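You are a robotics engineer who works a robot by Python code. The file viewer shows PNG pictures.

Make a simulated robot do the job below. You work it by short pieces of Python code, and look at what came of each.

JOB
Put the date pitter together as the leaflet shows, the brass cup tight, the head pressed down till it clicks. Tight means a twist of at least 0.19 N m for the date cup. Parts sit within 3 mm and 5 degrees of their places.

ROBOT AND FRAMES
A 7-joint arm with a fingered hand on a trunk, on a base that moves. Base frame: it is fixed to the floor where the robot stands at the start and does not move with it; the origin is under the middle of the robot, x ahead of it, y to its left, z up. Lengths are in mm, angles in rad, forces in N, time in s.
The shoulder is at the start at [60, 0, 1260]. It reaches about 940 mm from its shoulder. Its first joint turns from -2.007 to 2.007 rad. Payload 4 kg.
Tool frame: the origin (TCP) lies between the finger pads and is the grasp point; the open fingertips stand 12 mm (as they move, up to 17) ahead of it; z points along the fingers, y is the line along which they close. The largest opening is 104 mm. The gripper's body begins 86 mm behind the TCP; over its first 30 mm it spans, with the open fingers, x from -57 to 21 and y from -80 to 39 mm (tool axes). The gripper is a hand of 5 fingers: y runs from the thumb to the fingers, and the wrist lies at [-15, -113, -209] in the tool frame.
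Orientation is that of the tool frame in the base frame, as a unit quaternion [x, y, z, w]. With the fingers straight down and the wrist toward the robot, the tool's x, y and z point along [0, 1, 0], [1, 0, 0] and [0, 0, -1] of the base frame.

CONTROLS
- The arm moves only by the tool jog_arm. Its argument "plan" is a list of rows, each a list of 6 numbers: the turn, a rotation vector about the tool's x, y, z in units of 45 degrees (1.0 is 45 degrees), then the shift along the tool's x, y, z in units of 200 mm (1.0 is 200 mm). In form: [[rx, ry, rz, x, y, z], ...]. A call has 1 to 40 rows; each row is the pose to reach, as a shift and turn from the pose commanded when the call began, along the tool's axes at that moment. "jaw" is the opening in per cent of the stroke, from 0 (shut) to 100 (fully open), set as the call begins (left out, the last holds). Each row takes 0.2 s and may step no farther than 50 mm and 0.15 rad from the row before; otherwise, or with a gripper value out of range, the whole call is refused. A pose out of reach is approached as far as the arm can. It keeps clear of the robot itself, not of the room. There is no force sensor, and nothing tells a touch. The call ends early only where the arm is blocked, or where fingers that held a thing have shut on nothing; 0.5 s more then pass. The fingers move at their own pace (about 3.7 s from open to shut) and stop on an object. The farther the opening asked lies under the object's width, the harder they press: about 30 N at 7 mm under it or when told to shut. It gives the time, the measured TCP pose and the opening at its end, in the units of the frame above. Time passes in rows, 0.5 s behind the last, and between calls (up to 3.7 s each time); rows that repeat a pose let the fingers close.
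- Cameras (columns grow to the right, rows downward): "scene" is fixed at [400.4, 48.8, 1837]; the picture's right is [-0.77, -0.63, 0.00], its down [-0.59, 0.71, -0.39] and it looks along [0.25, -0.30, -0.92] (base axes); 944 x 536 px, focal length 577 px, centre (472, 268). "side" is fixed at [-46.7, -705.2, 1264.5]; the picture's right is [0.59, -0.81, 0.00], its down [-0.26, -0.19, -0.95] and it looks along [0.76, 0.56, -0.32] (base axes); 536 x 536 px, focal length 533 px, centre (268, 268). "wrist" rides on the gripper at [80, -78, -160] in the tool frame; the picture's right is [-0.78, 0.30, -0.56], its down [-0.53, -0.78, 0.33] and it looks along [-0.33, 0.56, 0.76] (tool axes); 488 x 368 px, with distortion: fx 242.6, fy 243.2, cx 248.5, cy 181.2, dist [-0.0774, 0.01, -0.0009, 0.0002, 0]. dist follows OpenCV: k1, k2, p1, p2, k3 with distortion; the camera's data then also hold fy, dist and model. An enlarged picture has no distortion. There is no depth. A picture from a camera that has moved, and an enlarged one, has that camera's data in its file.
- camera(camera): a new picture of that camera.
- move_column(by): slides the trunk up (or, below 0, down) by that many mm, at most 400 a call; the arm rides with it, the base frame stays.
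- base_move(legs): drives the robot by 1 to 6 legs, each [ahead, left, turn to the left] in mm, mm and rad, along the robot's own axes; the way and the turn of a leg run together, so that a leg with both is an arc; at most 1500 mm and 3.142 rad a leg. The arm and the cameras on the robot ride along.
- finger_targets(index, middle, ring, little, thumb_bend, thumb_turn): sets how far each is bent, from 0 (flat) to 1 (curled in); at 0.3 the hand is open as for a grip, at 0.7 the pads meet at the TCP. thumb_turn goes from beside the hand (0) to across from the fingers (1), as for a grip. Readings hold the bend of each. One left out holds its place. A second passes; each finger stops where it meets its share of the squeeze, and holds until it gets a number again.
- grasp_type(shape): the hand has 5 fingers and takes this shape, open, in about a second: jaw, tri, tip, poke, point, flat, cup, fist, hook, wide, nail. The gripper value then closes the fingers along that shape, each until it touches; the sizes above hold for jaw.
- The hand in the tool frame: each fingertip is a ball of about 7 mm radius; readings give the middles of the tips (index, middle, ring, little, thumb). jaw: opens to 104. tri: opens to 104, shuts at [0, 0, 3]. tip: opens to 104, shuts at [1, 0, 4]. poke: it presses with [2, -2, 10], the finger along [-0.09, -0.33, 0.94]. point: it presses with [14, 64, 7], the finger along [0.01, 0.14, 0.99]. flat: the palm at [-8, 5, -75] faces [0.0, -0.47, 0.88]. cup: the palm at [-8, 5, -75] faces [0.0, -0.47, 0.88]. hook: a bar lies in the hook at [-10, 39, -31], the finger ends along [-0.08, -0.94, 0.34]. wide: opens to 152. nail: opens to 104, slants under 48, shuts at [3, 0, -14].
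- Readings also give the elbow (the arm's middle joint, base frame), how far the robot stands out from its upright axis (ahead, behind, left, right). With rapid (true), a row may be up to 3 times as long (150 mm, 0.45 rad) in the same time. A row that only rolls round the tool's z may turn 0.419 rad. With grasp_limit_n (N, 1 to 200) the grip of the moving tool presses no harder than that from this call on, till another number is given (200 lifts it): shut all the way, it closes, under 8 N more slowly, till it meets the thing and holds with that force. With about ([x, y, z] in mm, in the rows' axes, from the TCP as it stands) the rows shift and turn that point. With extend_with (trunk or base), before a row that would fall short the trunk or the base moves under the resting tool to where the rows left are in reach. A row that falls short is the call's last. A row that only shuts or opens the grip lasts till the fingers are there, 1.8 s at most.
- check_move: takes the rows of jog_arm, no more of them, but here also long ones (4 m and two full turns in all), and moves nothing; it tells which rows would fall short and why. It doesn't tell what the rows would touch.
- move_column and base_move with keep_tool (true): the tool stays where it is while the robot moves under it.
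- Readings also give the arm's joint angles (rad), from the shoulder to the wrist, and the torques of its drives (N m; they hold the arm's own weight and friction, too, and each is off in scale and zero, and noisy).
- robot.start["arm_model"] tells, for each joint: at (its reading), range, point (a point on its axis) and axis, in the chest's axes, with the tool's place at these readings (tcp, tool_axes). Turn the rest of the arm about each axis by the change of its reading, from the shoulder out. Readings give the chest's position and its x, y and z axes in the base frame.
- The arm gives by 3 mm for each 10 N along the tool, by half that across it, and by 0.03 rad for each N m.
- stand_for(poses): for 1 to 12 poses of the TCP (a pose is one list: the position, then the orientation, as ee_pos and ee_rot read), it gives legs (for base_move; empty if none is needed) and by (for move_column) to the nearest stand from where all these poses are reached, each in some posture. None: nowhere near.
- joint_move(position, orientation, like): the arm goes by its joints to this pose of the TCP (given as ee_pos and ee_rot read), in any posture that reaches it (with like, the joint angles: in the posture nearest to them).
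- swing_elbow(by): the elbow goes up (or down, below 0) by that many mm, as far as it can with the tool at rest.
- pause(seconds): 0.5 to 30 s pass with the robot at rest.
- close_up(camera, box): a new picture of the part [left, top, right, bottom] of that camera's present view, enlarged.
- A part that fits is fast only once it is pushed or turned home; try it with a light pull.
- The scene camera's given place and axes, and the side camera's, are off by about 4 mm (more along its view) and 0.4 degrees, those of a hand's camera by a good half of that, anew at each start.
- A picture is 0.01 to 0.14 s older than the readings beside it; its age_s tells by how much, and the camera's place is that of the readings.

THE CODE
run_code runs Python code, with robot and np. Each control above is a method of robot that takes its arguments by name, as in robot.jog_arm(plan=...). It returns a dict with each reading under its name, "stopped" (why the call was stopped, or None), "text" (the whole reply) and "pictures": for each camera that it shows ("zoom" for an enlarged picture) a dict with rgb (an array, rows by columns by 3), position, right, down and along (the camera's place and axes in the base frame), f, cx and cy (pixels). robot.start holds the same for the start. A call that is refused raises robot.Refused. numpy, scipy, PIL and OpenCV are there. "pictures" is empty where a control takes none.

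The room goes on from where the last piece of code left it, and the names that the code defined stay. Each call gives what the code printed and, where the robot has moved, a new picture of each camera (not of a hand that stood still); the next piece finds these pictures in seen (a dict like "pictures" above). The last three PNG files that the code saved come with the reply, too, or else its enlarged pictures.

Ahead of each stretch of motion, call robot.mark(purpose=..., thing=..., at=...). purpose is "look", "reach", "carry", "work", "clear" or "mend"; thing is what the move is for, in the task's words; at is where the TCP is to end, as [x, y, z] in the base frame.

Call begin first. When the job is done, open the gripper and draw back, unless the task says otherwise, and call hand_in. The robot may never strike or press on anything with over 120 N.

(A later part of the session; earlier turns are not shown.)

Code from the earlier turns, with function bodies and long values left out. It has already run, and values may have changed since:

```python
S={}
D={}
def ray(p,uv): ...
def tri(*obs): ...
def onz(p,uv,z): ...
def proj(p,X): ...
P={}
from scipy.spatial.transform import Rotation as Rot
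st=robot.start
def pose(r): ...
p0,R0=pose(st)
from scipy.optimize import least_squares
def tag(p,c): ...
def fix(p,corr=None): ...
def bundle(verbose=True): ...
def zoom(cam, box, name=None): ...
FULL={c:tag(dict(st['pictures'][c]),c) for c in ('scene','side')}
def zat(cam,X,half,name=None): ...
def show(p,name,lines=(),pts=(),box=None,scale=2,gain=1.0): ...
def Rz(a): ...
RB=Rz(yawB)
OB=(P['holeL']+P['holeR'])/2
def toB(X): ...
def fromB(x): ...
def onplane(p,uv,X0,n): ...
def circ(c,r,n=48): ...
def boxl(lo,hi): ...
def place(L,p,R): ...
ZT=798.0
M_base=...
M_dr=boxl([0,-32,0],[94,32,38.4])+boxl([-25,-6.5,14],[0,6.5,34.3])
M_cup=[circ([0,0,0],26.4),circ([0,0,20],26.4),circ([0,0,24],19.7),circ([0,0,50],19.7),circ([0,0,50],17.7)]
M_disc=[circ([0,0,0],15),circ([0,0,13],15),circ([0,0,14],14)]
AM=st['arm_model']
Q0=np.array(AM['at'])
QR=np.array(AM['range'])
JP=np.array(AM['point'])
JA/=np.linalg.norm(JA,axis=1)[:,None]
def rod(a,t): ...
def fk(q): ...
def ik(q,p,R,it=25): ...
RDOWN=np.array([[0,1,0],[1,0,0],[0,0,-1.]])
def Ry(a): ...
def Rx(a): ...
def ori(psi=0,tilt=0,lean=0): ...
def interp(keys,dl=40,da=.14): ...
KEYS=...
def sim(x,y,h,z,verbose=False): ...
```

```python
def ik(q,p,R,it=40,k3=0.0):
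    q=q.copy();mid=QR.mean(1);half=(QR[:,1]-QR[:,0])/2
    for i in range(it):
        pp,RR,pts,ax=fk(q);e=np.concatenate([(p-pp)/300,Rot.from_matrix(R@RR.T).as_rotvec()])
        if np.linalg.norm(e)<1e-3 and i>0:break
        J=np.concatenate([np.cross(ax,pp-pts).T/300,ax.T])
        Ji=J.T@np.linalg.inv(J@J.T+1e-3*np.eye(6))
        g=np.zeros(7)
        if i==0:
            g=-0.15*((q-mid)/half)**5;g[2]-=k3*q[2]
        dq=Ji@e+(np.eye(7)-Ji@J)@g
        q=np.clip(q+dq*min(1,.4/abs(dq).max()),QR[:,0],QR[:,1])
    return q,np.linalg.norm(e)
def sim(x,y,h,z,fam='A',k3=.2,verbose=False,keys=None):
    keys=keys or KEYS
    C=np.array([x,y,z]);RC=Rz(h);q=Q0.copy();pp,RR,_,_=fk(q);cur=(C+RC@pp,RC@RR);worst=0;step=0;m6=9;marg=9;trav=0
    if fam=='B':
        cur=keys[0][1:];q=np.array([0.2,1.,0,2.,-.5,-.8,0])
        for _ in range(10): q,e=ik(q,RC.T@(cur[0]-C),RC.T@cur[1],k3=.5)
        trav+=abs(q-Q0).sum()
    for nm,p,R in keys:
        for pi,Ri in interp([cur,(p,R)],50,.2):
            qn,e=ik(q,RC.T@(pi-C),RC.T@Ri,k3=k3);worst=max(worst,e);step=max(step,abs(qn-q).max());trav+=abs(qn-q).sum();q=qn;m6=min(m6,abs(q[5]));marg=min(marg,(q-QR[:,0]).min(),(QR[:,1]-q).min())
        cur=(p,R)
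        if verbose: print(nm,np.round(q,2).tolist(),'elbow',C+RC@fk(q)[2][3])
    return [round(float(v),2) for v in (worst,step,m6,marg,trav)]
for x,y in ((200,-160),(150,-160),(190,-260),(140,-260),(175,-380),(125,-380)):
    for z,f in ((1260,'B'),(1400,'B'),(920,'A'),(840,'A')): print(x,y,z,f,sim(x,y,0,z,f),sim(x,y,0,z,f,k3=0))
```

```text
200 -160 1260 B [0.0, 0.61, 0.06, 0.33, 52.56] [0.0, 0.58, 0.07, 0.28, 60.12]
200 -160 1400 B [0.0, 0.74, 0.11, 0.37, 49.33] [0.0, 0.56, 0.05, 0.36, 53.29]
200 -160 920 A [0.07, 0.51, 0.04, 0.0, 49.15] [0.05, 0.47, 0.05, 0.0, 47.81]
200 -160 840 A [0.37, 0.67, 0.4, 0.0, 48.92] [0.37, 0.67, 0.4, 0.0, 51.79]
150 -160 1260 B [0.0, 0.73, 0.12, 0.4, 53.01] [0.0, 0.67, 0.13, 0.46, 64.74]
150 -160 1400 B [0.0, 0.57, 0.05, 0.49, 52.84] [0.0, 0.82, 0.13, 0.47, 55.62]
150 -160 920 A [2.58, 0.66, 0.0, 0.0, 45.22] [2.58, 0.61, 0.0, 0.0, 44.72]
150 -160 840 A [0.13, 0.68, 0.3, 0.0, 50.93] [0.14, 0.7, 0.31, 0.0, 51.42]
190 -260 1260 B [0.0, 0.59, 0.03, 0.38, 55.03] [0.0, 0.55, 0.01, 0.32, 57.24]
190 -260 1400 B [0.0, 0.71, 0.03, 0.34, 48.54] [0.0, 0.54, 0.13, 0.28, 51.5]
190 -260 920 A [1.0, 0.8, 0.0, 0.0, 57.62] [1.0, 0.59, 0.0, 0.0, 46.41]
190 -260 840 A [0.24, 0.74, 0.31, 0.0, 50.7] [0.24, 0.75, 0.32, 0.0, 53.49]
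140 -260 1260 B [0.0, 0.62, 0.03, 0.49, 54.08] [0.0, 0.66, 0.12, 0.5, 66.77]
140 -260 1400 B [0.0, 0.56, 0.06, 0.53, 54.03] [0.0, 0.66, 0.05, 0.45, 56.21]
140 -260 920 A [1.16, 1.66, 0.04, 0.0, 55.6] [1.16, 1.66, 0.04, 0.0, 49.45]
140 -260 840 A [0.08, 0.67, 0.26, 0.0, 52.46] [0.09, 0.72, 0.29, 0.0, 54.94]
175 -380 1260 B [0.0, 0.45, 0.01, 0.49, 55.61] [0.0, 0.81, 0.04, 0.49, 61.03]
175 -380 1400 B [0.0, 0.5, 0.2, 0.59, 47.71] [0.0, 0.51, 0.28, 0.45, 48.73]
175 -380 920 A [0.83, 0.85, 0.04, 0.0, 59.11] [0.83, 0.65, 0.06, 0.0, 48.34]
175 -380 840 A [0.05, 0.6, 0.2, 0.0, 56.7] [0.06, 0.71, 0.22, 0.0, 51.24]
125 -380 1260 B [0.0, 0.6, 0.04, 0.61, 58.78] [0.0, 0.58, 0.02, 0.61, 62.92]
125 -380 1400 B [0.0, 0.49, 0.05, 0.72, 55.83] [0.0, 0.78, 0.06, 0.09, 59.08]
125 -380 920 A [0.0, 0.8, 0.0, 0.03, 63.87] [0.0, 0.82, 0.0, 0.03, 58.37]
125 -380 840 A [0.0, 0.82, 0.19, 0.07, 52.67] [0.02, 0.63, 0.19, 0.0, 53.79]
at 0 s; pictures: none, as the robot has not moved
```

```python
def mk(opt,lo=-20,hi=100):
    if opt==1: K=[('dr above',fromB([-147,100,10]),ori(0,22)),('dr',fromB([-147,111,-43]),ori(0,22)),('pre',fromB([-165,0,-25]),ori(-90,15)),('in',fromB([-62,0,-35]),ori(-90,22))]
    else: K=[('dr above',fromB([-147,111,10]),ori(90)),('dr',fromB([-147,113,-43]),ori(90)),('pre',fromB([-160,0,-25]),ori(0)),('in',fromB([-90,0,-35]),ori(0))]
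    K+=[('disc',fromB([-152,9,-58]),ori(0 if opt==1 else 20)),('discin',fromB([0,0,20]),ori(30)),('cup',fromB([-96,-183,-32]),ori(70))]
    for i in range(4): K+=[('c0',fromB([0,0,40]),ori(hi)),('c1',fromB([0,0,40]),ori(lo))]
    return K+[('head',fromB([9,-208,66]),ori(0,22)),('headin',fromB([0,-22,130]),ori(0,22))]
import time;t0=time.time()
for x,y in ((210,-100),(200,-200),(190,-300),(180,-380)):
    for z,f in ((1260,'B'),(1400,'B'),(1260,'A'),(1100,'A'),(950,'A'),(870,'A')): print(x,y,z,f,sim(x,y,0,z,f,k3=0,keys=mk(1)),sim(x,y,0,z,f,k3=0,keys=mk(2)),sim(x,y,0,z,f,k3=0.1,keys=mk(2)))
print(time.time()-t0)
```

```text
210 -100 1260 B [0.0, 0.68, 0.23, 0.34, 72.11] [0.0, 0.62, 0.22, 0.3, 75.42] [0.0, 0.64, 0.22, 0.32, 75.91]
210 -100 1400 B [0.0, 0.64, 0.04, 0.38, 69.44] [0.0, 0.66, 0.03, 0.39, 76.89] [0.0, 0.6, 0.03, 0.41, 76.57]
210 -100 1260 A [1.07, 0.35, 0.43, 0.0, 59.26] [0.0, 0.33, 0.02, 0.09, 58.21] [0.0, 0.41, 0.02, 0.08, 62.09]
210 -100 1100 A [0.02, 0.56, 0.03, 0.0, 62.61] [0.0, 0.37, 0.03, 0.11, 61.5] [0.25, 0.84, 0.08, 0.0, 72.32]
210 -100 950 A [0.06, 0.62, 0.01, 0.0, 78.11] [0.0, 0.51, 0.29, 0.26, 68.99] [0.0, 0.49, 0.31, 0.26, 68.02]
210 -100 870 A [0.14, 0.56, 0.24, 0.0, 81.58] [0.0, 0.39, 0.53, 0.08, 63.0] [0.0, 0.41, 0.53, 0.09, 63.91]
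200 -200 1260 B [0.0, 0.75, 0.11, 0.34, 79.81] [0.0, 0.78, 0.11, 0.35, 83.86] [0.0, 0.73, 0.08, 0.35, 81.78]
200 -200 1400 B [0.0, 0.58, 0.04, 0.4, 69.92] [0.0, 0.72, 0.03, 0.41, 79.91] [0.0, 0.62, 0.04, 0.4, 77.85]
200 -200 1260 A [1.05, 0.36, 0.41, 0.0, 60.84] [0.0, 0.53, 0.0, 0.28, 67.07] [0.0, 0.27, 0.0, 0.26, 59.0]
200 -200 1100 A [0.03, 0.62, 0.06, 0.0, 68.18] [1.29, 0.6, 0.02, 0.0, 68.66] [0.02, 0.78, 0.01, 0.0, 78.9]
200 -200 950 A [2.52, 0.76, 0.03, 0.0, 73.83] [0.0, 0.89, 0.11, 0.12, 81.36] [0.0, 0.88, 0.12, 0.14, 79.07]
200 -200 870 A [0.16, 0.63, 0.33, 0.0, 88.36] [0.1, 0.46, 0.43, 0.0, 66.14] [0.09, 0.46, 0.42, 0.0, 66.8]
190 -300 1260 B [0.0, 0.76, 0.13, 0.38, 88.14] [0.0, 0.86, 0.14, 0.33, 89.68] [0.0, 0.81, 0.05, 0.36, 89.92]
190 -300 1400 B [0.0, 0.9, 0.12, 0.61, 70.16] [0.0, 0.9, 0.12, 0.55, 79.69] [0.0, 0.81, 0.18, 0.59, 75.36]
190 -300 1260 A [0.47, 1.36, 0.02, 0.0, 75.6] [0.0, 0.8, 0.05, 0.23, 83.52] [0.0, 0.36, 0.02, 0.1, 63.18]
190 -300 1100 A [0.01, 0.69, 0.02, 0.0, 77.19] [1.11, 0.53, 0.12, 0.0, 69.45] [0.0, 0.4, 0.01, 0.11, 66.24]
190 -300 950 A [0.93, 1.57, 0.04, 0.0, 80.37] [0.02, 0.73, 0.01, 0.0, 88.85] [1.81, 0.92, 0.07, 0.0, 78.73]
190 -300 870 A [0.06, 0.59, 0.26, 0.0, 85.8] [0.1, 0.48, 0.37, 0.0, 72.24] [0.09, 0.46, 0.37, 0.0, 72.1]
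180 -380 1260 B [0.0, 0.77, 0.02, 0.39, 95.09] [0.0, 0.81, 0.03, 0.38, 91.31] [0.0, 0.49, 0.01, 0.45, 95.31]
180 -380 1400 B [0.0, 0.66, 0.26, 0.66, 74.39] [0.0, 0.71, 0.24, 0.65, 76.77] [0.0, 0.63, 0.28, 0.68, 75.68]
180 -380 1260 A [0.09, 0.5, 0.06, 0.0, 80.63] [0.11, 0.69, 0.09, 0.0, 68.45] [0.11, 0.7, 0.06, 0.0, 62.35]
180 -380 1100 A [0.0, 0.72, 0.04, 0.0, 80.29] [0.99, 0.58, 0.01, 0.0, 70.52] [0.0, 0.53, 0.01, 0.23, 66.82]
180 -380 950 A [1.3, 1.41, 0.03, 0.0, 92.13] [0.0, 1.11, 0.09, 0.24, 89.4] [0.0, 1.18, 0.07, 0.25, 92.76]
180 -380 870 A [0.12, 0.52, 0.23, 0.0, 80.09] [0.02, 0.51, 0.33, 0.0, 77.21] [0.0, 0.44, 0.33, 0.0, 77.49]
11.710837602615356
at 0 s; pictures: none, as the robot has not moved
```

```python
def segd(a,b,c,d):
    s=np.linspace(0,1,40)[:,None];A=a+(b-a)*s;u=(d-c)/np.linalg.norm(d-c);v=A-c
    return np.linalg.norm(v-np.outer(v@u,u),axis=1).min()
def simv(x,y,h,z,fam,k3,keys,q0=None):
    C=np.array([x,y,z]);RC=Rz(h);q=Q0.copy();pp,RR,_,_=fk(q);cur=(C+RC@pp,RC@RR)
    if fam=='B':
        cur=keys[0][1:];q=np.array([0.2,1.,0,2.,-.5,-.8,0]) if q0 is None else np.array(q0)
        for _ in range(10): q,e=ik(q,RC.T@(cur[0]-C),RC.T@cur[1],k3=.5 if q0 is None else 0)
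    for nm,p,R in keys:
        step=0
        for pi,Ri in interp([cur,(p,R)],50,.2):
            qn,e=ik(q,RC.T@(pi-C),RC.T@Ri,k3=k3);step=max(step,abs(qn-q).max());q=qn
        cur=(p,R);pts=C+fk(q)[2]@RC.T
        oc=[round(min(segd(pts[1],pts[3],FULL[c]['position'],p),segd(pts[3],pts[5],FULL[c]['position'],p))) for c in FULL]
        print(nm,np.round(q,2).tolist(),'step',round(step,2),'elbow',pts[3],'sight',oc)
for a in ((210,-120,0,1260,'B',0,mk(1)),(210,-120,0,1260,'A',0,mk(2))):
    print(a[:6]);simv(*a)
print(toB([210,-120,0]))
```

```text
(210, -120, 0, 1260, 'B', 0)
dr above [0.55, 1.15, 0.01, 2.27, -0.7, -0.93, 0.31] step 0.0 elbow [ 542.5 -285.7 1402.3] sight [147, 112]
dr [0.52, 1.34, 0.02, 2.16, -0.64, -0.99, 0.25] step 0.1 elbow [ 565.4 -287.8 1340.9] sight [145, 103]
pre [0.62, 1.36, 0.45, 2.2, 0.91, -1.28, 0.44] step 0.2 elbow [ 547.9 -318.8 1332.2] sight [5, 227]
in [0.57, 1.37, 0.48, 1.96, 0.92, -1.2, 0.36] step 0.09 elbow [ 557.7 -305.6 1328.7] sight [16, 221]
disc [0.48, 1.32, -0.1, 2.16, -0.37, -0.99, -0.06] step 0.15 elbow [ 570.2 -275.3 1347.8] sight [97, 148]
discin [0.61, 1.06, 0.09, 1.78, -1.4, -0.46, 0.48] step 0.4 elbow [ 519.6 -294.9 1430.7] sight [129, 147]
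cup [0.83, 1.34, -0.22, 1.27, -2.24, -1.11, 0.46] step 0.29 elbow [ 499.9 -370.7 1339.1] sight [114, 164]
c0 [0.37, 1.2, -0.22, 1.3, -2.33, -1.21, 0.5] step 0.09 elbow [ 573.3 -236.2 1388.4] sight [110, 211]
c1 [0.07, 0.99, -0.28, 1.97, -0.12, -0.44, 0.43] step 0.3 elbow [ 561.7 -140.2 1451.5] sight [44, 186]
c0 [0.42, 1.19, -0.14, 1.3, -2.41, -1.18, 0.54] step 0.34 elbow [ 565.7 -251.5 1391.3] sight [124, 211]
c1 [0.11, 0.98, -0.23, 1.97, -0.06, -0.43, 0.34] step 0.34 elbow [ 558.8 -152.3 1454.1] sight [48, 186]
c0 [0.47, 1.18, -0.06, 1.3, -2.48, -1.15, 0.58] step 0.43 elbow [ 558.7 -265.  1392.8] sight [136, 211]
c1 [0.15, 0.98, -0.19, 1.97, -0.01, -0.43, 0.27] step 0.39 elbow [ 556.1 -162.9 1456.1] sight [50, 186]
c0 [0.49, 1.18, -0.02, 1.3, -2.53, -1.13, 0.6] step 0.54 elbow [ 554.4 -272.9 1393.1] sight [144, 211]
c1 [0.17, 0.97, -0.17, 1.97, 0.01, -0.43, 0.23] step 0.41 elbow [ 554.6 -168.3 1456.9] sight [50, 186]
head [1.61, 1.69, 1.32, 1.31, -1.02, 0.76, -0.36] step 0.53 elbow [ 257.1 -466.7 1217.5] sight [184, 113]
headin [1.47, 1.27, 1.09, 1.87, -1.22, 0.31, 0.37] step 0.22 elbow [ 302.2 -452.5 1362.9] sight [160, 138]
(210, -120, 0, 1260, 'A', 0)
dr above [0.74, 1.1, 0.36, 1.97, 0.63, 0.46, -2.61] step 0.19 elbow [ 499.4 -330.7 1418. ] sight [157, 182]
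dr [0.77, 1.28, 0.38, 1.88, 0.56, 0.38, -2.62] step 0.09 elbow [ 510.5 -351.9 1361.7] sight [155, 175]
pre [1.85, 1.82, 0.85, 2.24, 0.29, -0.8, -2.08] step 0.17 elbow [ 177.3 -445.7 1172.4] sight [104, 110]
in [1.6, 1.81, 0.95, 2.07, 0.39, -0.79, -2.01] step 0.13 elbow [ 257.8 -459.1 1175.8] sight [94, 112]
disc [1.65, 1.68, 0.74, 2.09, 0.31, -0.44, -2.16] step 0.18 elbow [ 241.8 -466.5 1222.7] sight [123, 128]
discin [1.07, 1.23, 0.65, 1.78, 0.72, 0.01, -2.02] step 0.16 elbow [ 427.3 -408.7 1378. ] sight [129, 147]
cup [1.18, 1.37, 0.34, 1.27, 0.25, 0.92, -2.34] step 0.21 elbow [ 399.9 -436.2 1331.7] sight [186, 164]
c0 [0.79, 1.25, 0.47, 1.3, 0.09, 1.03, -2.24] step 0.08 elbow [ 502.1 -355.6 1372.1] sight [188, 211]
c1 [1.13, 1.36, 0.93, 1.97, 0.68, -0.87, -1.34] step 0.21 elbow [ 416.7 -428.4 1333.4] sight [51, 186]
c0 [0.8, 1.25, 0.48, 1.3, 0.07, 1.03, -2.23] step 0.21 elbow [ 500.2 -358.2 1370.5] sight [188, 211]
c1 [1.11, 1.35, 0.92, 1.97, 0.68, -0.86, -1.32] step 0.21 elbow [ 419.8 -425.6 1338.5] sight [51, 186]
c0 [0.81, 1.26, 0.5, 1.3, 0.04, 1.03, -2.21] step 0.21 elbow [ 497.9 -361.4 1368.5] sight [188, 211]
c1 [1.1, 1.33, 0.9, 1.97, 0.68, -0.85, -1.3] step 0.2 elbow [ 423.6 -422.1 1344.7] sight [51, 186]
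c0 [0.83, 1.26, 0.53, 1.3, 0.02, 1.03, -2.19] step 0.2 elbow [ 495.1 -365.1 1366.1] sight [188, 211]
c1 [1.08, 1.31, 0.88, 1.97, 0.68, -0.83, -1.27] step 0.2 elbow [ 428.2 -417.5 1352.1] sight [51, 186]
head [1.14, 1.19, 0.3, 1.31, 0.77, 0.66, -1.43] step 0.34 elbow [ 405.4 -414.9 1389.5] sight [184, 126]
headin [1.15, 0.94, 0.61, 1.87, 1.0, 0.23, -1.55] step 0.17 elbow [ 384.8 -376.6 1467.7] sight [160, 138]
[-521.1   93.3 -867.9]
at 0 s; pictures: none, as the robot has not moved
```

```python
CMD=[p0.copy(),R0.copy()]
def rows_of(poses,cmd=None):
    p,R=cmd or CMD
    return [list(map(float,np.concatenate([Rot.from_matrix(R.T@Ri).as_rotvec()/(np.pi/4),R.T@(pi-p)/200]))) for pi,Ri in poses]
for sh in ((210,-120,0),(200,-200,0),(190,-300,0)):
  for opt in (1,2):
    K=mk(opt)[:9]
    r=robot.check_move(plan=rows_of([(p-np.array(sh),R) for n,p,R in K]))
    print(sh,opt,r['text'][:600]); 
print(r.keys())
for q0 in ([1.2,1.3,.6,2.27,-.3,-.9,-.8],[1.5,1.5,.8,2.27,0,-.9,-1.3]):
    simv(205,-150,0,1260,'B',0,mk(1),q0)
```

```text
(210, -120, 0) 1 would fall short: row 3, 4, 5 (row 3: joint 5 at its end (1 is at the shoulder); short by 88.0 mm and 1.239 rad; another posture of the arm reaches the last pose; with extend_with the robot looks for a place from which the rows are in reach)
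fingertips at the last pose, as now bent (base frame): [[561.0, -168.0, 905.0], [555.0, -184.0, 904.0], [547.0, -199.0, 909.0], [539.0, -212.0, 928.0], [453.0, -122.0, 907.0]]
(210, -120, 0) 2 every row is in reach
fingertips at the last pose, as now bent (base frame): [[561.0, -168.0, 905.0], [555.0, -184.0, 904.0], [547.0, -199.0, 909.0], [539.0, -212.0, 928.0], [453.0, -122.0, 907.0]]
(200, -200, 0) 1 would fall short: row 3 (row 3: the arm would meet the robot's body; short by 99.0 mm and 1.379 rad; another posture of the arm reaches the last pose; with extend_with the robot looks for a place from which the rows are in reach)
fingertips at the last pose, as now bent (base frame): [[571.0, -88.0, 905.0], [565.0, -104.0, 904.0], [557.0, -119.0, 908.0], [549.0, -131.0, 927.0], [463.0, -42.0, 906.0]]
(200, -200, 0) 2 every row is in reach
fingertips at the last pose, as now bent (base frame): [[571.0, -88.0, 905.0], [565.0, -104.0, 904.0], [557.0, -119.0, 908.0], [549.0, -131.0, 927.0], [463.0, -42.0, 906.0]]
(190, -300, 0) 1 every row is in reach
fingertips at the last pose, as now bent (base frame): [[581.0, 12.0, 905.0], [574.0, -4.0, 904.0], [567.0, -19.0, 908.0], [559.0, -31.0, 927.0], [473.0, 58.0, 906.0]]
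(190, -300, 0) 2 every row is in reach
fingertips at the last pose, as now bent (base frame): [[581.0, 12.0, 905.0], [574.0, -4.0, 904.0], [567.0, -19.0, 908.0], [559.0, -31.0, 927.0], [473.0, 58.0, 906.0]]
dict_keys(['stopped', 'text', 'every row is in reach', 'fingertips at the last pose, as now bent (base frame)', 'pictures'])
dr above [1.17, 1.4, 0.6, 2.29, -0.24, -0.64, -0.65] step 0.0 elbow [ 399.7 -466.7 1319.8] sight [147, 112]
dr [1.13, 1.57, 0.54, 2.18, -0.31, -0.69, -0.66] step 0.09 elbow [ 413.9 -465.9 1259.9] sight [145, 103]
pre [1.23, 2.0, 0.92, 2.19, 0.44, -1.93, -0.21] step 0.18 elbow [ 371.9 -449.  1114.4] sight [42, 118]
in [1.07, 1.96, 1.03, 1.95, 0.45, -1.77, -0.22] step 0.09 elbow [ 420.8 -433.7 1128.6] sight [50, 130]
disc [1.0, 1.43, 0.38, 2.19, -0.15, -0.89, -0.79] step 0.1 elbow [ 452.6 -440.3 1310.4] sight [101, 148]
discin [0.99, 1.21, 0.63, 1.82, -0.39, -0.06, -0.84] step 0.22 elbow [ 444.3 -422.7 1384.6] sight [129, 147]
cup [1.53, 1.63, 0.98, 1.36, -0.71, 0.95, -1.75] step 0.22 elbow [ 278.9 -498.6 1238.4] sight [190, 156]
c0 [1.06, 1.55, 1.1, 1.34, -0.71, 1.12, -1.73] step 0.11 elbow [ 434.2 -455.4 1269.1] sight [188, 205]
c1 [0.34, 0.97, 0.12, 1.98, 0.41, -0.49, -0.28] step 0.25 elbow [ 535.5 -246.5 1458.9] sight [51, 186]
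c0 [1.1, 1.63, 1.22, 1.34, -0.86, 1.18, -1.65] step 0.26 elbow [ 422.2 -461.1 1238.4] sight [188, 175]
c1 [0.18, 0.96, -0.06, 1.98, 0.24, -0.44, 0.01] step 0.3 elbow [ 547.1 -200.2 1460.1] sight [51, 186]
c0 [1.13, 1.71, 1.33, 1.34, -0.98, 1.25, -1.6] step 0.39 elbow [ 413.1 -462.4 1210.2] sight [188, 146]
c1 [0.12, 0.97, -0.13, 1.98, 0.18, -0.43, 0.11] step 0.5 elbow [ 550.4 -184.4 1458.8] sight [51, 186]
c0 [1.12, 1.71, 1.32, 1.34, -0.97, 1.24, -1.6] step 0.49 elbow [ 414.  -462.4 1213. ] sight [188, 149]
c1 [0.13, 0.97, -0.12, 1.98, 0.18, -0.43, 0.1] step 0.47 elbow [ 550.1 -185.7 1458.9] sight [51, 186]
head [1.59, 1.63, 1.24, 1.41, -0.99, 0.66, -0.3] step 0.46 elbow [ 256.6 -498.8 1238.1] sight [184, 117]
headin [1.33, 1.13, 0.95, 1.92, -1.15, 0.14, 0.45] step 0.22 elbow [ 338.6 -456.7 1410.6] sight [160, 138]
dr above [1.4, 1.59, 0.75, 2.29, 0.04, -0.61, -1.16] step 0.01 elbow [ 322.7 -494.6 1254.1] sight [147, 112]
dr [1.39, 1.75, 0.68, 2.18, -0.08, -0.63, -1.16] step 0.08 elbow [ 327.6 -488.  1197.6] sight [145, 103]
pre [1.47, 2.29, 0.96, 2.19, 0.1, -2.01, -0.58] step 0.19 elbow [ 290.4 -412.4 1030.5] sight [54, 33]
in [1.25, 2.27, 1.17, 1.95, 0.12, -1.87, -0.57] step 0.09 elbow [ 347.9 -403.7 1034.4] sight [61, 51]
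disc [1.24, 1.55, 0.54, 2.19, -0.07, -0.86, -1.14] step 0.12 elbow [ 378.2 -480.4 1268.1] sight [102, 148]
discin [1.01, 1.22, 0.65, 1.82, 0.02, -0.05, -1.26] step 0.21 elbow [ 439.5 -427.9 1379.8] sight [129, 147]
cup [1.42, 1.5, 0.77, 1.36, -0.39, 0.86, -1.93] step 0.19 elbow [ 316.5 -494.8 1284.2] sight [190, 164]
c0 [0.98, 1.41, 0.89, 1.34, -0.44, 1.03, -1.88] step 0.1 elbow [ 457.3 -436.3 1315.2] sight [188, 211]
c1 [0.63, 1.04, 0.44, 1.98, 0.61, -0.61, -0.7] step 0.19 elbow [ 508.1 -326.2 1438.6] sight [51, 186]
c0 [1.02, 1.47, 0.99, 1.34, -0.57, 1.07, -1.8] step 0.2 elbow [ 446.1 -446.7 1294.4] sight [188, 211]
c1 [0.49, 0.99, 0.29, 1.98, 0.53, -0.55, -0.51] step 0.22 elbow [ 522.4 -288.5 1451.4] sight [51, 186]
c0 [1.07, 1.55, 1.11, 1.34, -0.71, 1.12, -1.72] step 0.23 elbow [ 433.7 -455.7 1268. ] sight [188, 204]
c1 [0.34, 0.97, 0.11, 1.98, 0.41, -0.49, -0.27] step 0.25 elbow [ 536.1 -244.7 1459.1] sight [51, 186]
c0 [1.1, 1.64, 1.23, 1.34, -0.86, 1.19, -1.65] step 0.26 elbow [ 421.8 -461.3 1237.1] sight [188, 174]
c1 [0.17, 0.96, -0.07, 1.98, 0.23, -0.44, 0.02] step 0.31 elbow [ 547.5 -198.4 1460. ] sight [51, 186]
head [1.58, 1.61, 1.21, 1.41, -0.94, 0.63, -0.33] step 0.4 elbow [ 259.7 -499.3 1246.7] sight [184, 119]
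headin [1.32, 1.11, 0.92, 1.92, -1.04, 0.12, 0.36] step 0.19 elbow [ 342.8 -452.5 1416.9] sight [160, 138]
at 0 s; pictures: scene, wrist, side
```

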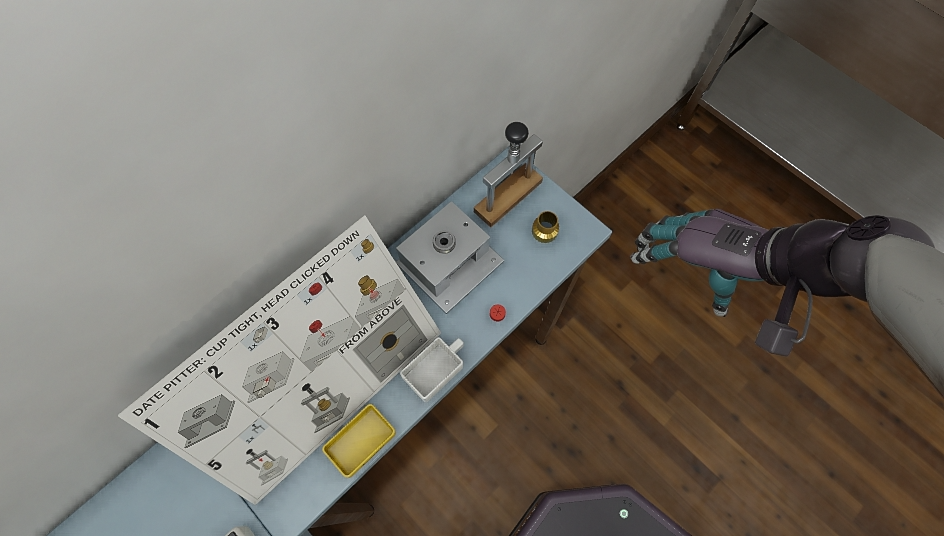

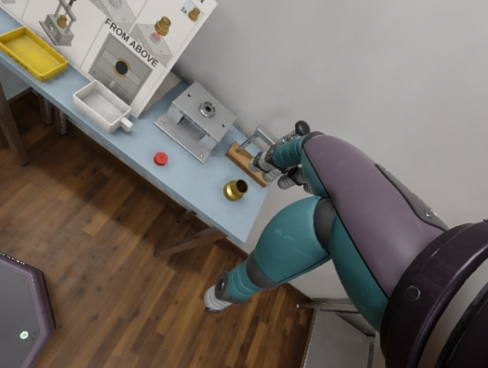

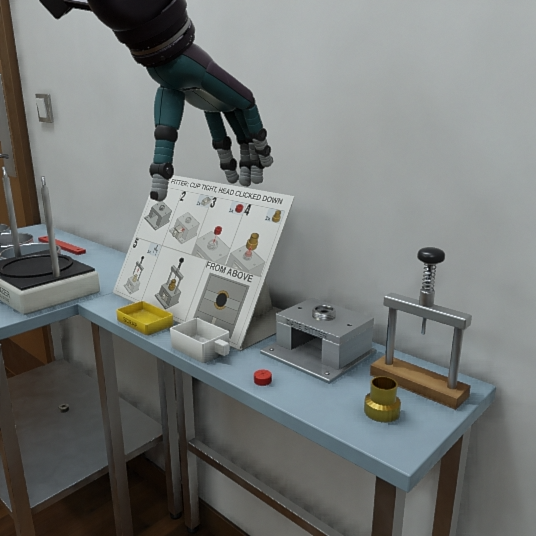

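```python
res=[]
for y in (-200,-240,-280,-320):
  for bx in (-525,-555):
    x=OB[0]+(bx-(y-OB[1])*RB[1,0])/RB[0,0]
    for via in (None,(0,0),(15,0),(30,0),(15,10),(30,10)):
        K=mk(1,-20,95)
        if via: K=[('via',fromB([-150,30,90]),ori(*via))]+K
        res.append((round(x),y,via,sim(x,y,0,1260,'A',0,keys=K),sim(x,y,0,1260,'A',0.05,keys=K)))
for r in sorted(res,key=lambda r:r[3][4]+r[4][4]+100*(r[3][0]+r[4][0]))[:16]: print(r)
```

```text
(154, -320, None, [0.23, 0.83, 0.08, 0.0, 74.23], [0.23, 0.84, 0.09, 0.0, 71.15])
(154, -320, (15, 10), [0.23, 0.83, 0.08, 0.0, 74.5], [0.23, 0.83, 0.09, 0.0, 71.41])
(154, -320, (30, 0), [0.23, 0.82, 0.08, 0.0, 74.74], [0.23, 0.83, 0.09, 0.0, 71.67])
(154, -320, (15, 0), [0.23, 0.78, 0.08, 0.0, 74.98], [0.23, 0.79, 0.09, 0.0, 71.85])
(154, -320, (0, 0), [0.23, 0.74, 0.09, 0.0, 75.33], [0.23, 0.75, 0.09, 0.0, 72.19])
(154, -320, (30, 10), [0.24, 0.88, 0.08, 0.0, 74.46], [0.24, 0.89, 0.09, 0.0, 71.34])
(185, -320, (15, 0), [0.3, 0.84, 0.02, 0.0, 76.08], [0.3, 0.85, 0.02, 0.0, 74.01])
(159, -280, (0, 0), [0.31, 1.0, 0.06, 0.0, 74.42], [0.32, 1.01, 0.06, 0.0, 73.16])
(185, -320, (15, 10), [0.31, 0.95, 0.01, 0.0, 75.48], [0.31, 0.96, 0.01, 0.0, 73.36])
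(185, -320, (0, 0), [0.3, 0.77, 0.02, 0.0, 76.6], [0.3, 0.78, 0.02, 0.0, 74.58])
(185, -320, (30, 0), [0.31, 0.93, 0.01, 0.0, 75.64], [0.31, 0.94, 0.01, 0.0, 73.54])
(185, -320, None, [0.32, 1.0, 0.01, 0.0, 75.0], [0.32, 1.01, 0.01, 0.0, 72.89])
(159, -280, (15, 0), [0.34, 1.12, 0.06, 0.0, 73.23], [0.34, 1.13, 0.06, 0.0, 71.95])
(185, -320, (30, 10), [0.33, 1.1, 0.01, 0.0, 74.86], [0.33, 1.11, 0.01, 0.0, 72.77])
(159, -280, (15, 10), [0.35, 1.22, 0.06, 0.0, 72.61], [0.35, 1.23, 0.06, 0.0, 71.3])
(159, -280, (30, 0), [0.35, 1.2, 0.06, 0.0, 72.86], [0.35, 1.21, 0.06, 0.0, 71.58])
at 0 s; pictures: none, as the robot has not moved
```

```python
simv(160,-280,0,1260,'A',0,mk(1,-20,95)[:11])
def post(x,y,z,p,R,j3):
    C=np.array([x,y,z]);best=None
    for s5 in (-.6,.6):
        q0=np.array([.5,1.2,j3,2.1,s5,-.6,-.5])
        def f(q):
            pp,RR,_,_=fk(q);return np.concatenate([(p-C-pp)/300,Rot.from_matrix(R@RR.T).as_rotvec(),[q[2]-j3]])
        s=least_squares(f,q0)
        if s.cost<1e-8 and (best is None or abs(s.x[4])<abs(best[4])): best=s.x
    return best
for x,y in ((165,-240),(190,-260),(175,-200)):
  for j3 in (.3,.6):
    K=mk(1,-20,95);q=post(x,y,1260,K[0][1],K[0][2],j3);print('---',x,y,j3);simv(x,y,0,1260,'B',0,K[:11]+K[-2:],q)
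```

```text
0.68, 2.04, 1.2, -1.43, 0.42] step 0.19 elbow [ 550.3 -360.4 1300.1] sight [7, 227]
in [0.32, 1.46, 0.65, 1.79, 1.16, -1.34, 0.31] step 0.09 elbow [ 554.2 -349.4 1300.3] sight [20, 221]
disc [0.21, 1.32, 0.14, 2.15, 0.08, -0.97, -0.18] step 0.13 elbow [ 555.8 -309.7 1347.8] sight [100, 148]
discin [0.52, 1.11, 0.36, 1.79, -0.68, -0.23, -0.14] step 0.26 elbow [ 495.2 -396.1 1416.9] sight [129, 147]
cup [1.49, 1.77, 1.14, 1.51, -1.05, 0.89, -1.4] step 0.4 elbow [ 250.5 -582.  1192.5] sight [190, 106]
c0 [0.95, 1.69, 1.29, 1.36, -0.96, 1.07, -1.39] step 0.12 elbow [ 426.3 -522.3 1218.6] sight [186, 151]
c1 [-0.3, 1.02, -0.32, 1.89, 0.36, -0.29, 0.28] step 0.48 elbow [ 509.7 -151.8 1442.9] sight [51, 186]
c0 [0.96, 1.71, 1.32, 1.36, -0.99, 1.08, -1.38] step 0.51 elbow [ 424.4 -522.7 1212.2] sight [186, 145]
c1 [-0.29, 1.02, -0.32, 1.89, 0.37, -0.29, 0.27] step 0.5 elbow [ 509.9 -153.7 1443.4] sight [51, 186]
head [1.45, 1.54, 1.13, 1.56, -1.13, 0.45, 0.03] step 0.42 elbow [ 266.2 -586.9 1270.2] sight [184, 125]
headin [0.73, 0.86, 0.47, 1.93, -1.03, -0.21, 0.8] step 0.27 elbow [ 422.2 -416.5 1488.3] sight [160, 138]
--- 165 -240 0.6
dr above [0.69, 1.36, 0.6, 2.24, -0.04, -0.85, -0.41] step 0.0 elbow [ 488.5 -456.9 1333.8] sight [147, 112]
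dr [0.65, 1.53, 0.55, 2.12, -0.11, -0.89, -0.41] step 0.09 elbow [ 503.7 -449.8 1275.7] sight [145, 103]
pre [0.7, 1.85, 0.98, 2.04, 0.85, -1.87, 0.15] step 0.17 elbow [ 481.3 -457.6 1165.6] sight [25, 190]
in [0.61, 1.76, 0.98, 1.79, 0.83, -1.69, 0.09] step 0.09 elbow [ 507.  -435.3 1194.6] sight [35, 197]
disc [0.52, 1.4, 0.38, 2.15, 0.12, -1.0, -0.55] step 0.09 elbow [ 524.  -410.  1320.3] sight [101, 148]
discin [0.64, 1.16, 0.51, 1.79, -0.25, -0.17, -0.68] step 0.21 elbow [ 480.5 -432.  1400.9] sight [129, 147]
cup [1.41, 1.62, 0.97, 1.51, -0.77, 0.76, -1.54] step 0.22 elbow [ 280.  -584.7 1243.2] sight [190, 159]
c0 [0.9, 1.56, 1.12, 1.36, -0.73, 0.96, -1.5] step 0.11 elbow [ 441.6 -513.8 1264.4] sight [186, 189]
c1 [-0.14, 0.99, -0.14, 1.89, 0.62, -0.36, -0.1] step 0.27 elbow [ 514.  -198.7 1452.2] sight [51, 186]
c0 [0.94, 1.65, 1.25, 1.36, -0.9, 1.04, -1.42] step 0.27 elbow [ 430.4 -521.  1231.6] sight [186, 162]
c1 [-0.28, 1.02, -0.3, 1.89, 0.39, -0.3, 0.24] step 0.38 elbow [ 510.3 -156.8 1444.2] sight [51, 186]
head [1.44, 1.53, 1.12, 1.56, -1.1, 0.43, 0.02] step 0.41 elbow [ 268.1 -586.5 1274.3] sight [184, 126]
headin [0.75, 0.87, 0.49, 1.93, -1.0, -0.2, 0.77] step 0.25 elbow [ 420.2 -421.  1486.4] sight [160, 138]
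--- 190 -260 0.3
dr above [0.25, 1.22, 0.3, 2.3, -0.12, -0.99, 0.1] step 0.0 elbow [ 567.4 -340.7 1381.6] sight [147, 112]
dr [0.21, 1.4, 0.28, 2.17, -0.13, -1.05, 0.09] step 0.09 elbow [ 586.4 -331.1 1321.4] sight [145, 103]
pre [0.35, 1.53, 0.74, 2.08, 1.18, -1.53, 0.49] step 0.19 elbow [ 578.2 -378.2 1275.5] sight [5, 227]
in [0.32, 1.5, 0.7, 1.84, 1.14, -1.42, 0.37] step 0.08 elbow [ 581.1 -367.9 1286.3] sight [16, 221]
disc [0.14, 1.35, 0.15, 2.2, 0.13, -1.07, -0.15] step 0.12 elbow [ 587.6 -306.7 1336.8] sight [98, 148]
discin [0.42, 1.06, 0.27, 1.89, -0.62, -0.34, -0.12] step 0.25 elbow [ 528.6 -384.4 1430.2] sight [129, 147]
cup [1.55, 1.74, 1.09, 1.63, -1.08, 0.83, -1.35] step 0.52 elbow [ 257.2 -604.2 1199.9] sight [190, 113]
c0 [0.98, 1.68, 1.27, 1.48, -0.99, 1.0, -1.32] step 0.12 elbow [ 442.1 -549.4 1223.7] sight [186, 158]
c1 [-0.31, 0.99, -0.26, 1.96, 0.5, -0.36, 0.15] step 0.5 elbow [ 528.3 -171.  1452.1] sight [51, 186]
c0 [0.99, 1.68, 1.28, 1.48, -1.01, 1.01, -1.31] step 0.47 elbow [ 441.2 -549.6 1220.9] sight [186, 156]
c1 [-0.31, 0.99, -0.26, 1.96, 0.5, -0.36, 0.15] step 0.5 elbow [ 528.3 -171.  1452.1] sight [51, 186]
head [1.5, 1.51, 1.11, 1.68, -1.23, 0.39, 0.15] step 0.52 elbow [ 273.9 -608.1 1280.1] sight [184, 126]
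headin [0.67, 0.81, 0.42, 2.03, -0.83, -0.28, 0.64] step 0.4 elbow [ 447.6 -418.  1501.1] sight [160, 138]
--- 190 -260 0.6
dr above [0.64, 1.4, 0.6, 2.29, -0.03, -0.96, -0.41] step 0.0 elbow [ 525.1 -466.9 1318.4] sight [147, 112]
dr [0.6, 1.57, 0.55, 2.17, -0.1, -1.0, -0.41] step 0.08 elbow [ 538.3 -457.  1261.1] sight [145, 103]
pre [0.71, 1.96, 1.01, 2.08, 0.79, -1.99, 0.18] step 0.17 elbow [ 496.4 -469.7 1128.7] sight [23, 174]
in [0.61, 1.83, 1.01, 1.84, 0.79, -1.79, 0.12] step 0.08 elbow [ 527.6 -452.  1170.7] sight [33, 187]
disc [0.45, 1.43, 0.37, 2.2, 0.14, -1.11, -0.51] step 0.09 elbow [ 560.8 -411.8 1308.2] sight [101, 148]
discin [0.6, 1.12, 0.47, 1.89, -0.25, -0.27, -0.64] step 0.21 elbow [ 510.6 -436.5 1411.5] sight [129, 147]
cup [1.48, 1.63, 0.97, 1.63, -0.87, 0.72, -1.46] step 0.25 elbow [ 281.8 -607.5 1240.4] sight [190, 160]
c0 [0.94, 1.57, 1.14, 1.48, -0.82, 0.91, -1.4] step 0.11 elbow [ 455.  -542.7 1261.3] sight [186, 186]
c1 [-0.19, 0.97, -0.12, 1.96, 0.65, -0.42, -0.07] step 0.27 elbow [ 533.2 -205.7 1457.7] sight [51, 186]
c0 [0.98, 1.67, 1.26, 1.48, -0.99, 1.0, -1.32] step 0.33 elbow [ 442.5 -549.3 1224.9] sight [186, 159]
c1 [-0.31, 0.99, -0.26, 1.96, 0.5, -0.36, 0.15] step 0.49 elbow [ 528.3 -171.  1452.1] sight [51, 186]
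head [1.5, 1.51, 1.11, 1.68, -1.23, 0.39, 0.15] step 0.52 elbow [ 273.9 -608.1 1280.1] sight [184, 126]
headin [0.67, 0.81, 0.42, 2.03, -0.83, -0.28, 0.64] step 0.4 elbow [ 447.6 -418.  1501.1] sight [160, 138]
--- 175 -200 0.3
dr above [0.51, 1.2, 0.3, 2.26, -0.32, -0.85, 0.04] step 0.0 elbow [ 519.2 -357.7 1388. ] sight [147, 112]
dr [0.46, 1.38, 0.28, 2.14, -0.32, -0.92, 0.02] step 0.09 elbow [ 541.6 -352.9 1327.8] sight [145, 103]
pre [0.54, 1.5, 0.7, 2.1, 1.05, -1.49, 0.36] step 0.19 elbow [ 533.1 -380.1 1284.3] sight [12, 227]
in [0.49, 1.49, 0.69, 1.85, 1.02, -1.39, 0.26] step 0.09 elbow [ 542.1 -363.9 1287.5] sight [24, 221]
disc [0.38, 1.32, 0.13, 2.16, -0.05, -0.97, -0.24] step 0.13 elbow [ 549.1 -326.1 1346.2] sight [101, 148]
discin [0.68, 1.13, 0.44, 1.79, -0.83, -0.18, -0.14] step 0.28 elbow [ 479.5 -399.8 1409.5] sight [129, 147]
cup [1.54, 1.79, 1.18, 1.43, -1.04, 0.99, -1.49] step 0.39 elbow [ 244.7 -540.8 1182.9] sight [190, 111]
c0 [1.03, 1.7, 1.31, 1.34, -0.97, 1.13, -1.45] step 0.12 elbow [ 414.2 -496.2 1214.1] sight [186, 147]
c1 [-0.14, 1.0, -0.26, 1.91, 0.26, -0.34, 0.24] step 0.56 elbow [ 526.1 -159.4 1449.2] sight [51, 186]
c0 [1.03, 1.71, 1.32, 1.34, -0.98, 1.13, -1.45] step 0.51 elbow [ 413.8 -496.2 1212.7] sight [186, 145]
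c1 [-0.14, 1.0, -0.26, 1.91, 0.26, -0.34, 0.24] step 0.57 elbow [ 526.1 -159.4 1449.2] sight [51, 186]
head [1.51, 1.6, 1.2, 1.48, -1.07, 0.55, -0.12] step 0.5 elbow [ 256.5 -548.7 1250.8] sight [184, 118]
headin [1.0, 0.96, 0.69, 1.91, -1.21, -0.07, 0.78] step 0.25 elbow [ 388.7 -440.5 1461.7] sight [160, 138]
--- 175 -200 0.6
dr above [0.88, 1.37, 0.6, 2.26, -0.13, -0.76, -0.49] step 0.0 elbow [ 453.9 -463.  1330.1] sight [147, 112]
dr [0.83, 1.54, 0.55, 2.14, -0.2, -0.81, -0.5] step 0.09 elbow [ 469.2 -458.8 1271. ] sight [145, 103]
pre [0.9, 1.9, 0.97, 2.1, 0.69, -1.9, 0.02] step 0.17 elbow [ 439.6 -459.4 1146.8] sight [32, 170]
in [0.78, 1.82, 1.0, 1.85, 0.69, -1.72, -0.02] step 0.09 elbow [ 475.  -438.1 1172.5] sight [41, 181]
disc [0.71, 1.41, 0.38, 2.16, 0.01, -0.96, -0.64] step 0.09 elbow [ 496.6 -424.  1317.5] sight [101, 148]
discin [0.79, 1.18, 0.56, 1.79, -0.32, -0.12, -0.74] step 0.22 elbow [ 463.  -428.5 1393.4] sight [129, 147]
cup [1.45, 1.63, 0.98, 1.43, -0.74, 0.85, -1.63] step 0.22 elbow [ 275.5 -546.5 1239.9] sight [190, 156]
c0 [0.97, 1.55, 1.11, 1.34, -0.71, 1.01, -1.57] step 0.11 elbow [ 432.2 -488.1 1266.2] sight [186, 196]
c1 [0.06, 0.98, -0.03, 1.91, 0.53, -0.41, -0.17] step 0.26 elbow [ 523.9 -215.8 1456.1] sight [51, 186]
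c0 [1.01, 1.65, 1.24, 1.34, -0.88, 1.08, -1.49] step 0.26 elbow [ 420.6 -494.7 1234.4] sight [186, 166]
c1 [-0.1, 0.99, -0.21, 1.91, 0.33, -0.35, 0.15] step 0.31 elbow [ 526.  -171.  1451.5] sight [51, 186]
head [1.5, 1.57, 1.17, 1.48, -1.02, 0.53, -0.15] step 0.42 elbow [ 259.8 -548.6 1259. ] sight [183, 122]
headin [1.02, 0.97, 0.72, 1.91, -1.09, -0.05, 0.64] step 0.22 elbow [ 385.2 -445.7 1457.9] sight [160, 138]
at 0 s; pictures: none, as the robot has not moved
```

```python
def brief(r):
    p,R=pose(r)
    print('t',r['time'],'stopped',r['stopped'],'pos',p,'B',toB(p),'grip',r['grip_width'],'\n q',r['joint angles'],'tau',r['joint torques'],'\n bend',r['bend'],'tips',r['fingertips'])
def fl(v): return [float(a) for a in v]
def quat(R): return fl(Rot.from_matrix(R).as_quat())
SH=np.array([205,-120,0.])
pa=fromB([-165,85,70]);Ra=ori(0,25)
q=post(0,0,1260,pa-SH,Ra,0.0);print(np.round(q,2).tolist())
robot.mark(purpose='reach',thing='drawer',at=fl(pa))
r=robot.grasp_type(shape='tri');brief(r)
r=robot.joint_move(position=fl(pa-SH),orientation=quat(Ra),like=fl(q));brief(r)
if r['stopped'] is None and np.linalg.norm(np.array(r['ee_pos'])-(pa-SH))<10:
    r=robot.base_move(legs=[[205,-120,0]]);print(r['text'])
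```

```text
[0.66, 0.94, 0.0, 2.38, -0.92, -0.86, 0.46]
t 0.9 stopped None pos [ 358.1 -320.6 1163.8] B [-352.4  -90.3  295.9] grip 102.1 
 q [1.091, 0.314, 0.026, 1.93, 0.86, 0.756, -1.672] tau [1.11, -13.3, -0.45, -6.14, 0.6, 0.07, -0.14] 
 bend [0.31, 0.3, 0.92, 0.92, 0.3, 0.97] tips [[7.7, 58.2, 3.0], [-9.0, 59.0, 3.7], [-24.6, -7.8, -50.1], [-36.5, -9.1, -54.8], [0.3, -59.6, 2.3]]
t 4.1 stopped None pos [358.6 -45.6 937.8] B [-381.4  183.2   69.9] grip 101.7 
 q [0.667, 0.944, 0.007, 2.379, -0.92, -0.857, 0.445] tau [1.42, -14.77, -0.42, 2.32, -0.08, -0.97, -0.12] 
 bend [0.31, 0.3, 0.95, 0.96, 0.3, 0.97] tips [[7.7, 58.2, 3.0], [-9.0, 59.0, 3.7], [-26.0, -6.7, -55.5], [-36.9, -8.0, -60.4], [-0.2, -60.0, 2.3]]
time: 6.3
ee_pos: [567.9, -162.0, 937.3]
ee_rot: [0.725, 0.654, 0.159, -0.144]
grip_width: 101.7
shape: tri
bend: [0.31, 0.3, 0.95, 0.96, 0.3, 0.97]
fingertips: [[7.7, 58.2, 3.0], [-9.0, 59.0, 3.7], [-26.0, -6.7, -55.5], [-36.9, -8.0, -60.4], [-0.2, -60.0, 2.3]]
joint angles: [0.668, 0.942, 0.007, 2.379, -0.92, -0.857, 0.445]
joint torques: [1.19, -15.38, -0.13, 1.67, -0.2, -0.9, -0.1]
elbow: [491.0, -289.9, 1466.8]
trunk travel left (down, up): [-840.0, 150.0]
robot x, y, heading: [206.6, -114.9, 0.005]
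stands out: [433.0, 276.0, 276.0, 276.0]
chest position: [208.7, -117.0, 1260.1]
chest axes: [[1.0, 0.006, -0.0013], [-0.006, 1.0, 0.0003], [0.0013, -0.0003, 1.0]]
at 6 s; pictures: scene, wrist, side
```

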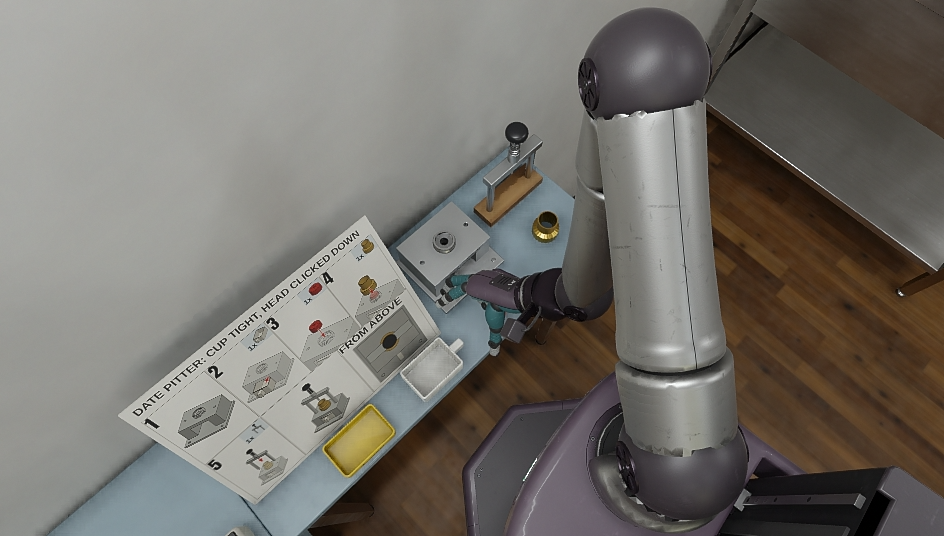

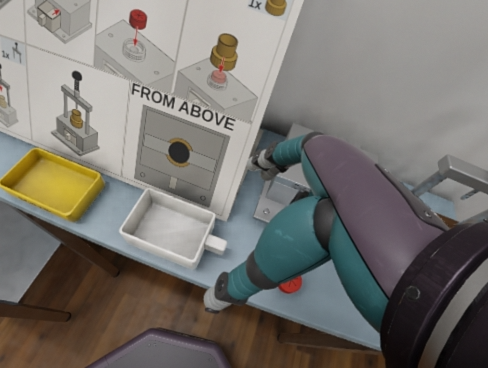

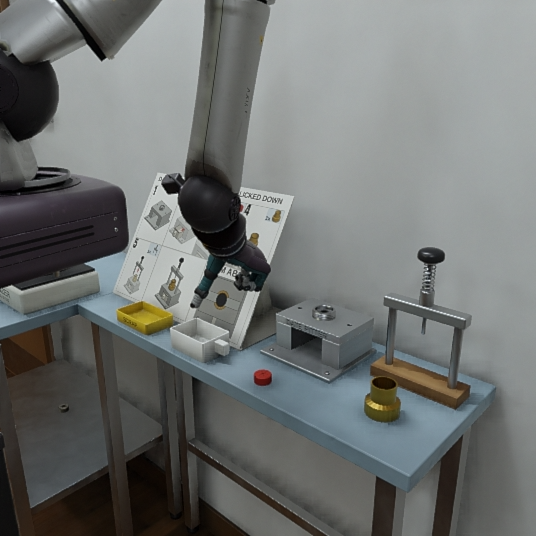

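```python
LAST=r
def tipsw(r):
    p,R=pose(r);return p+np.array(r['fingertips'])@R.T
def ball(p,X,rad):
    q=fix(p);v=X-q['position'];v/=np.linalg.norm(v);a=np.cross(v,q['down']);a/=np.linalg.norm(a);b=np.cross(v,a)
    t=np.linspace(0,2*np.pi,33)[:,None];return X+rad*(np.cos(t)*a+np.sin(t)*b)
RT=[6.9,7.1,6.7,6.0,8.3]
def tipl(p,r,idx=(0,1,4)): return [ball(p,tipsw(r)[i],RT[i]) for i in idx]
tips1=tipsw(r)
D['t1']=zat('side',r['ee_pos'],45);S['t1']=zat('scene',r['ee_pos'],45)
show(D['t1'],'z1.png',tipl(D['t1'],r),gain=1.5);show(S['t1'],'z2.png',tipl(S['t1'],r),box=[200,0,750,536],gain=1.2)
W1={'dr':zoom('wrist',[110,165,310,315])}
pD=fromB([-147.6,124.6,-70]);RD=RB@Rz(90)
show(W1['dr'],'z3.png',tipl(W1['dr'],r)+place(M_dr,pD,RD),pts=[P['screwL'],P['plate FL'],P['red']],scale=2.5)
```

```text
at 6 s; pictures: z1.png, z2.png, z3.png
```

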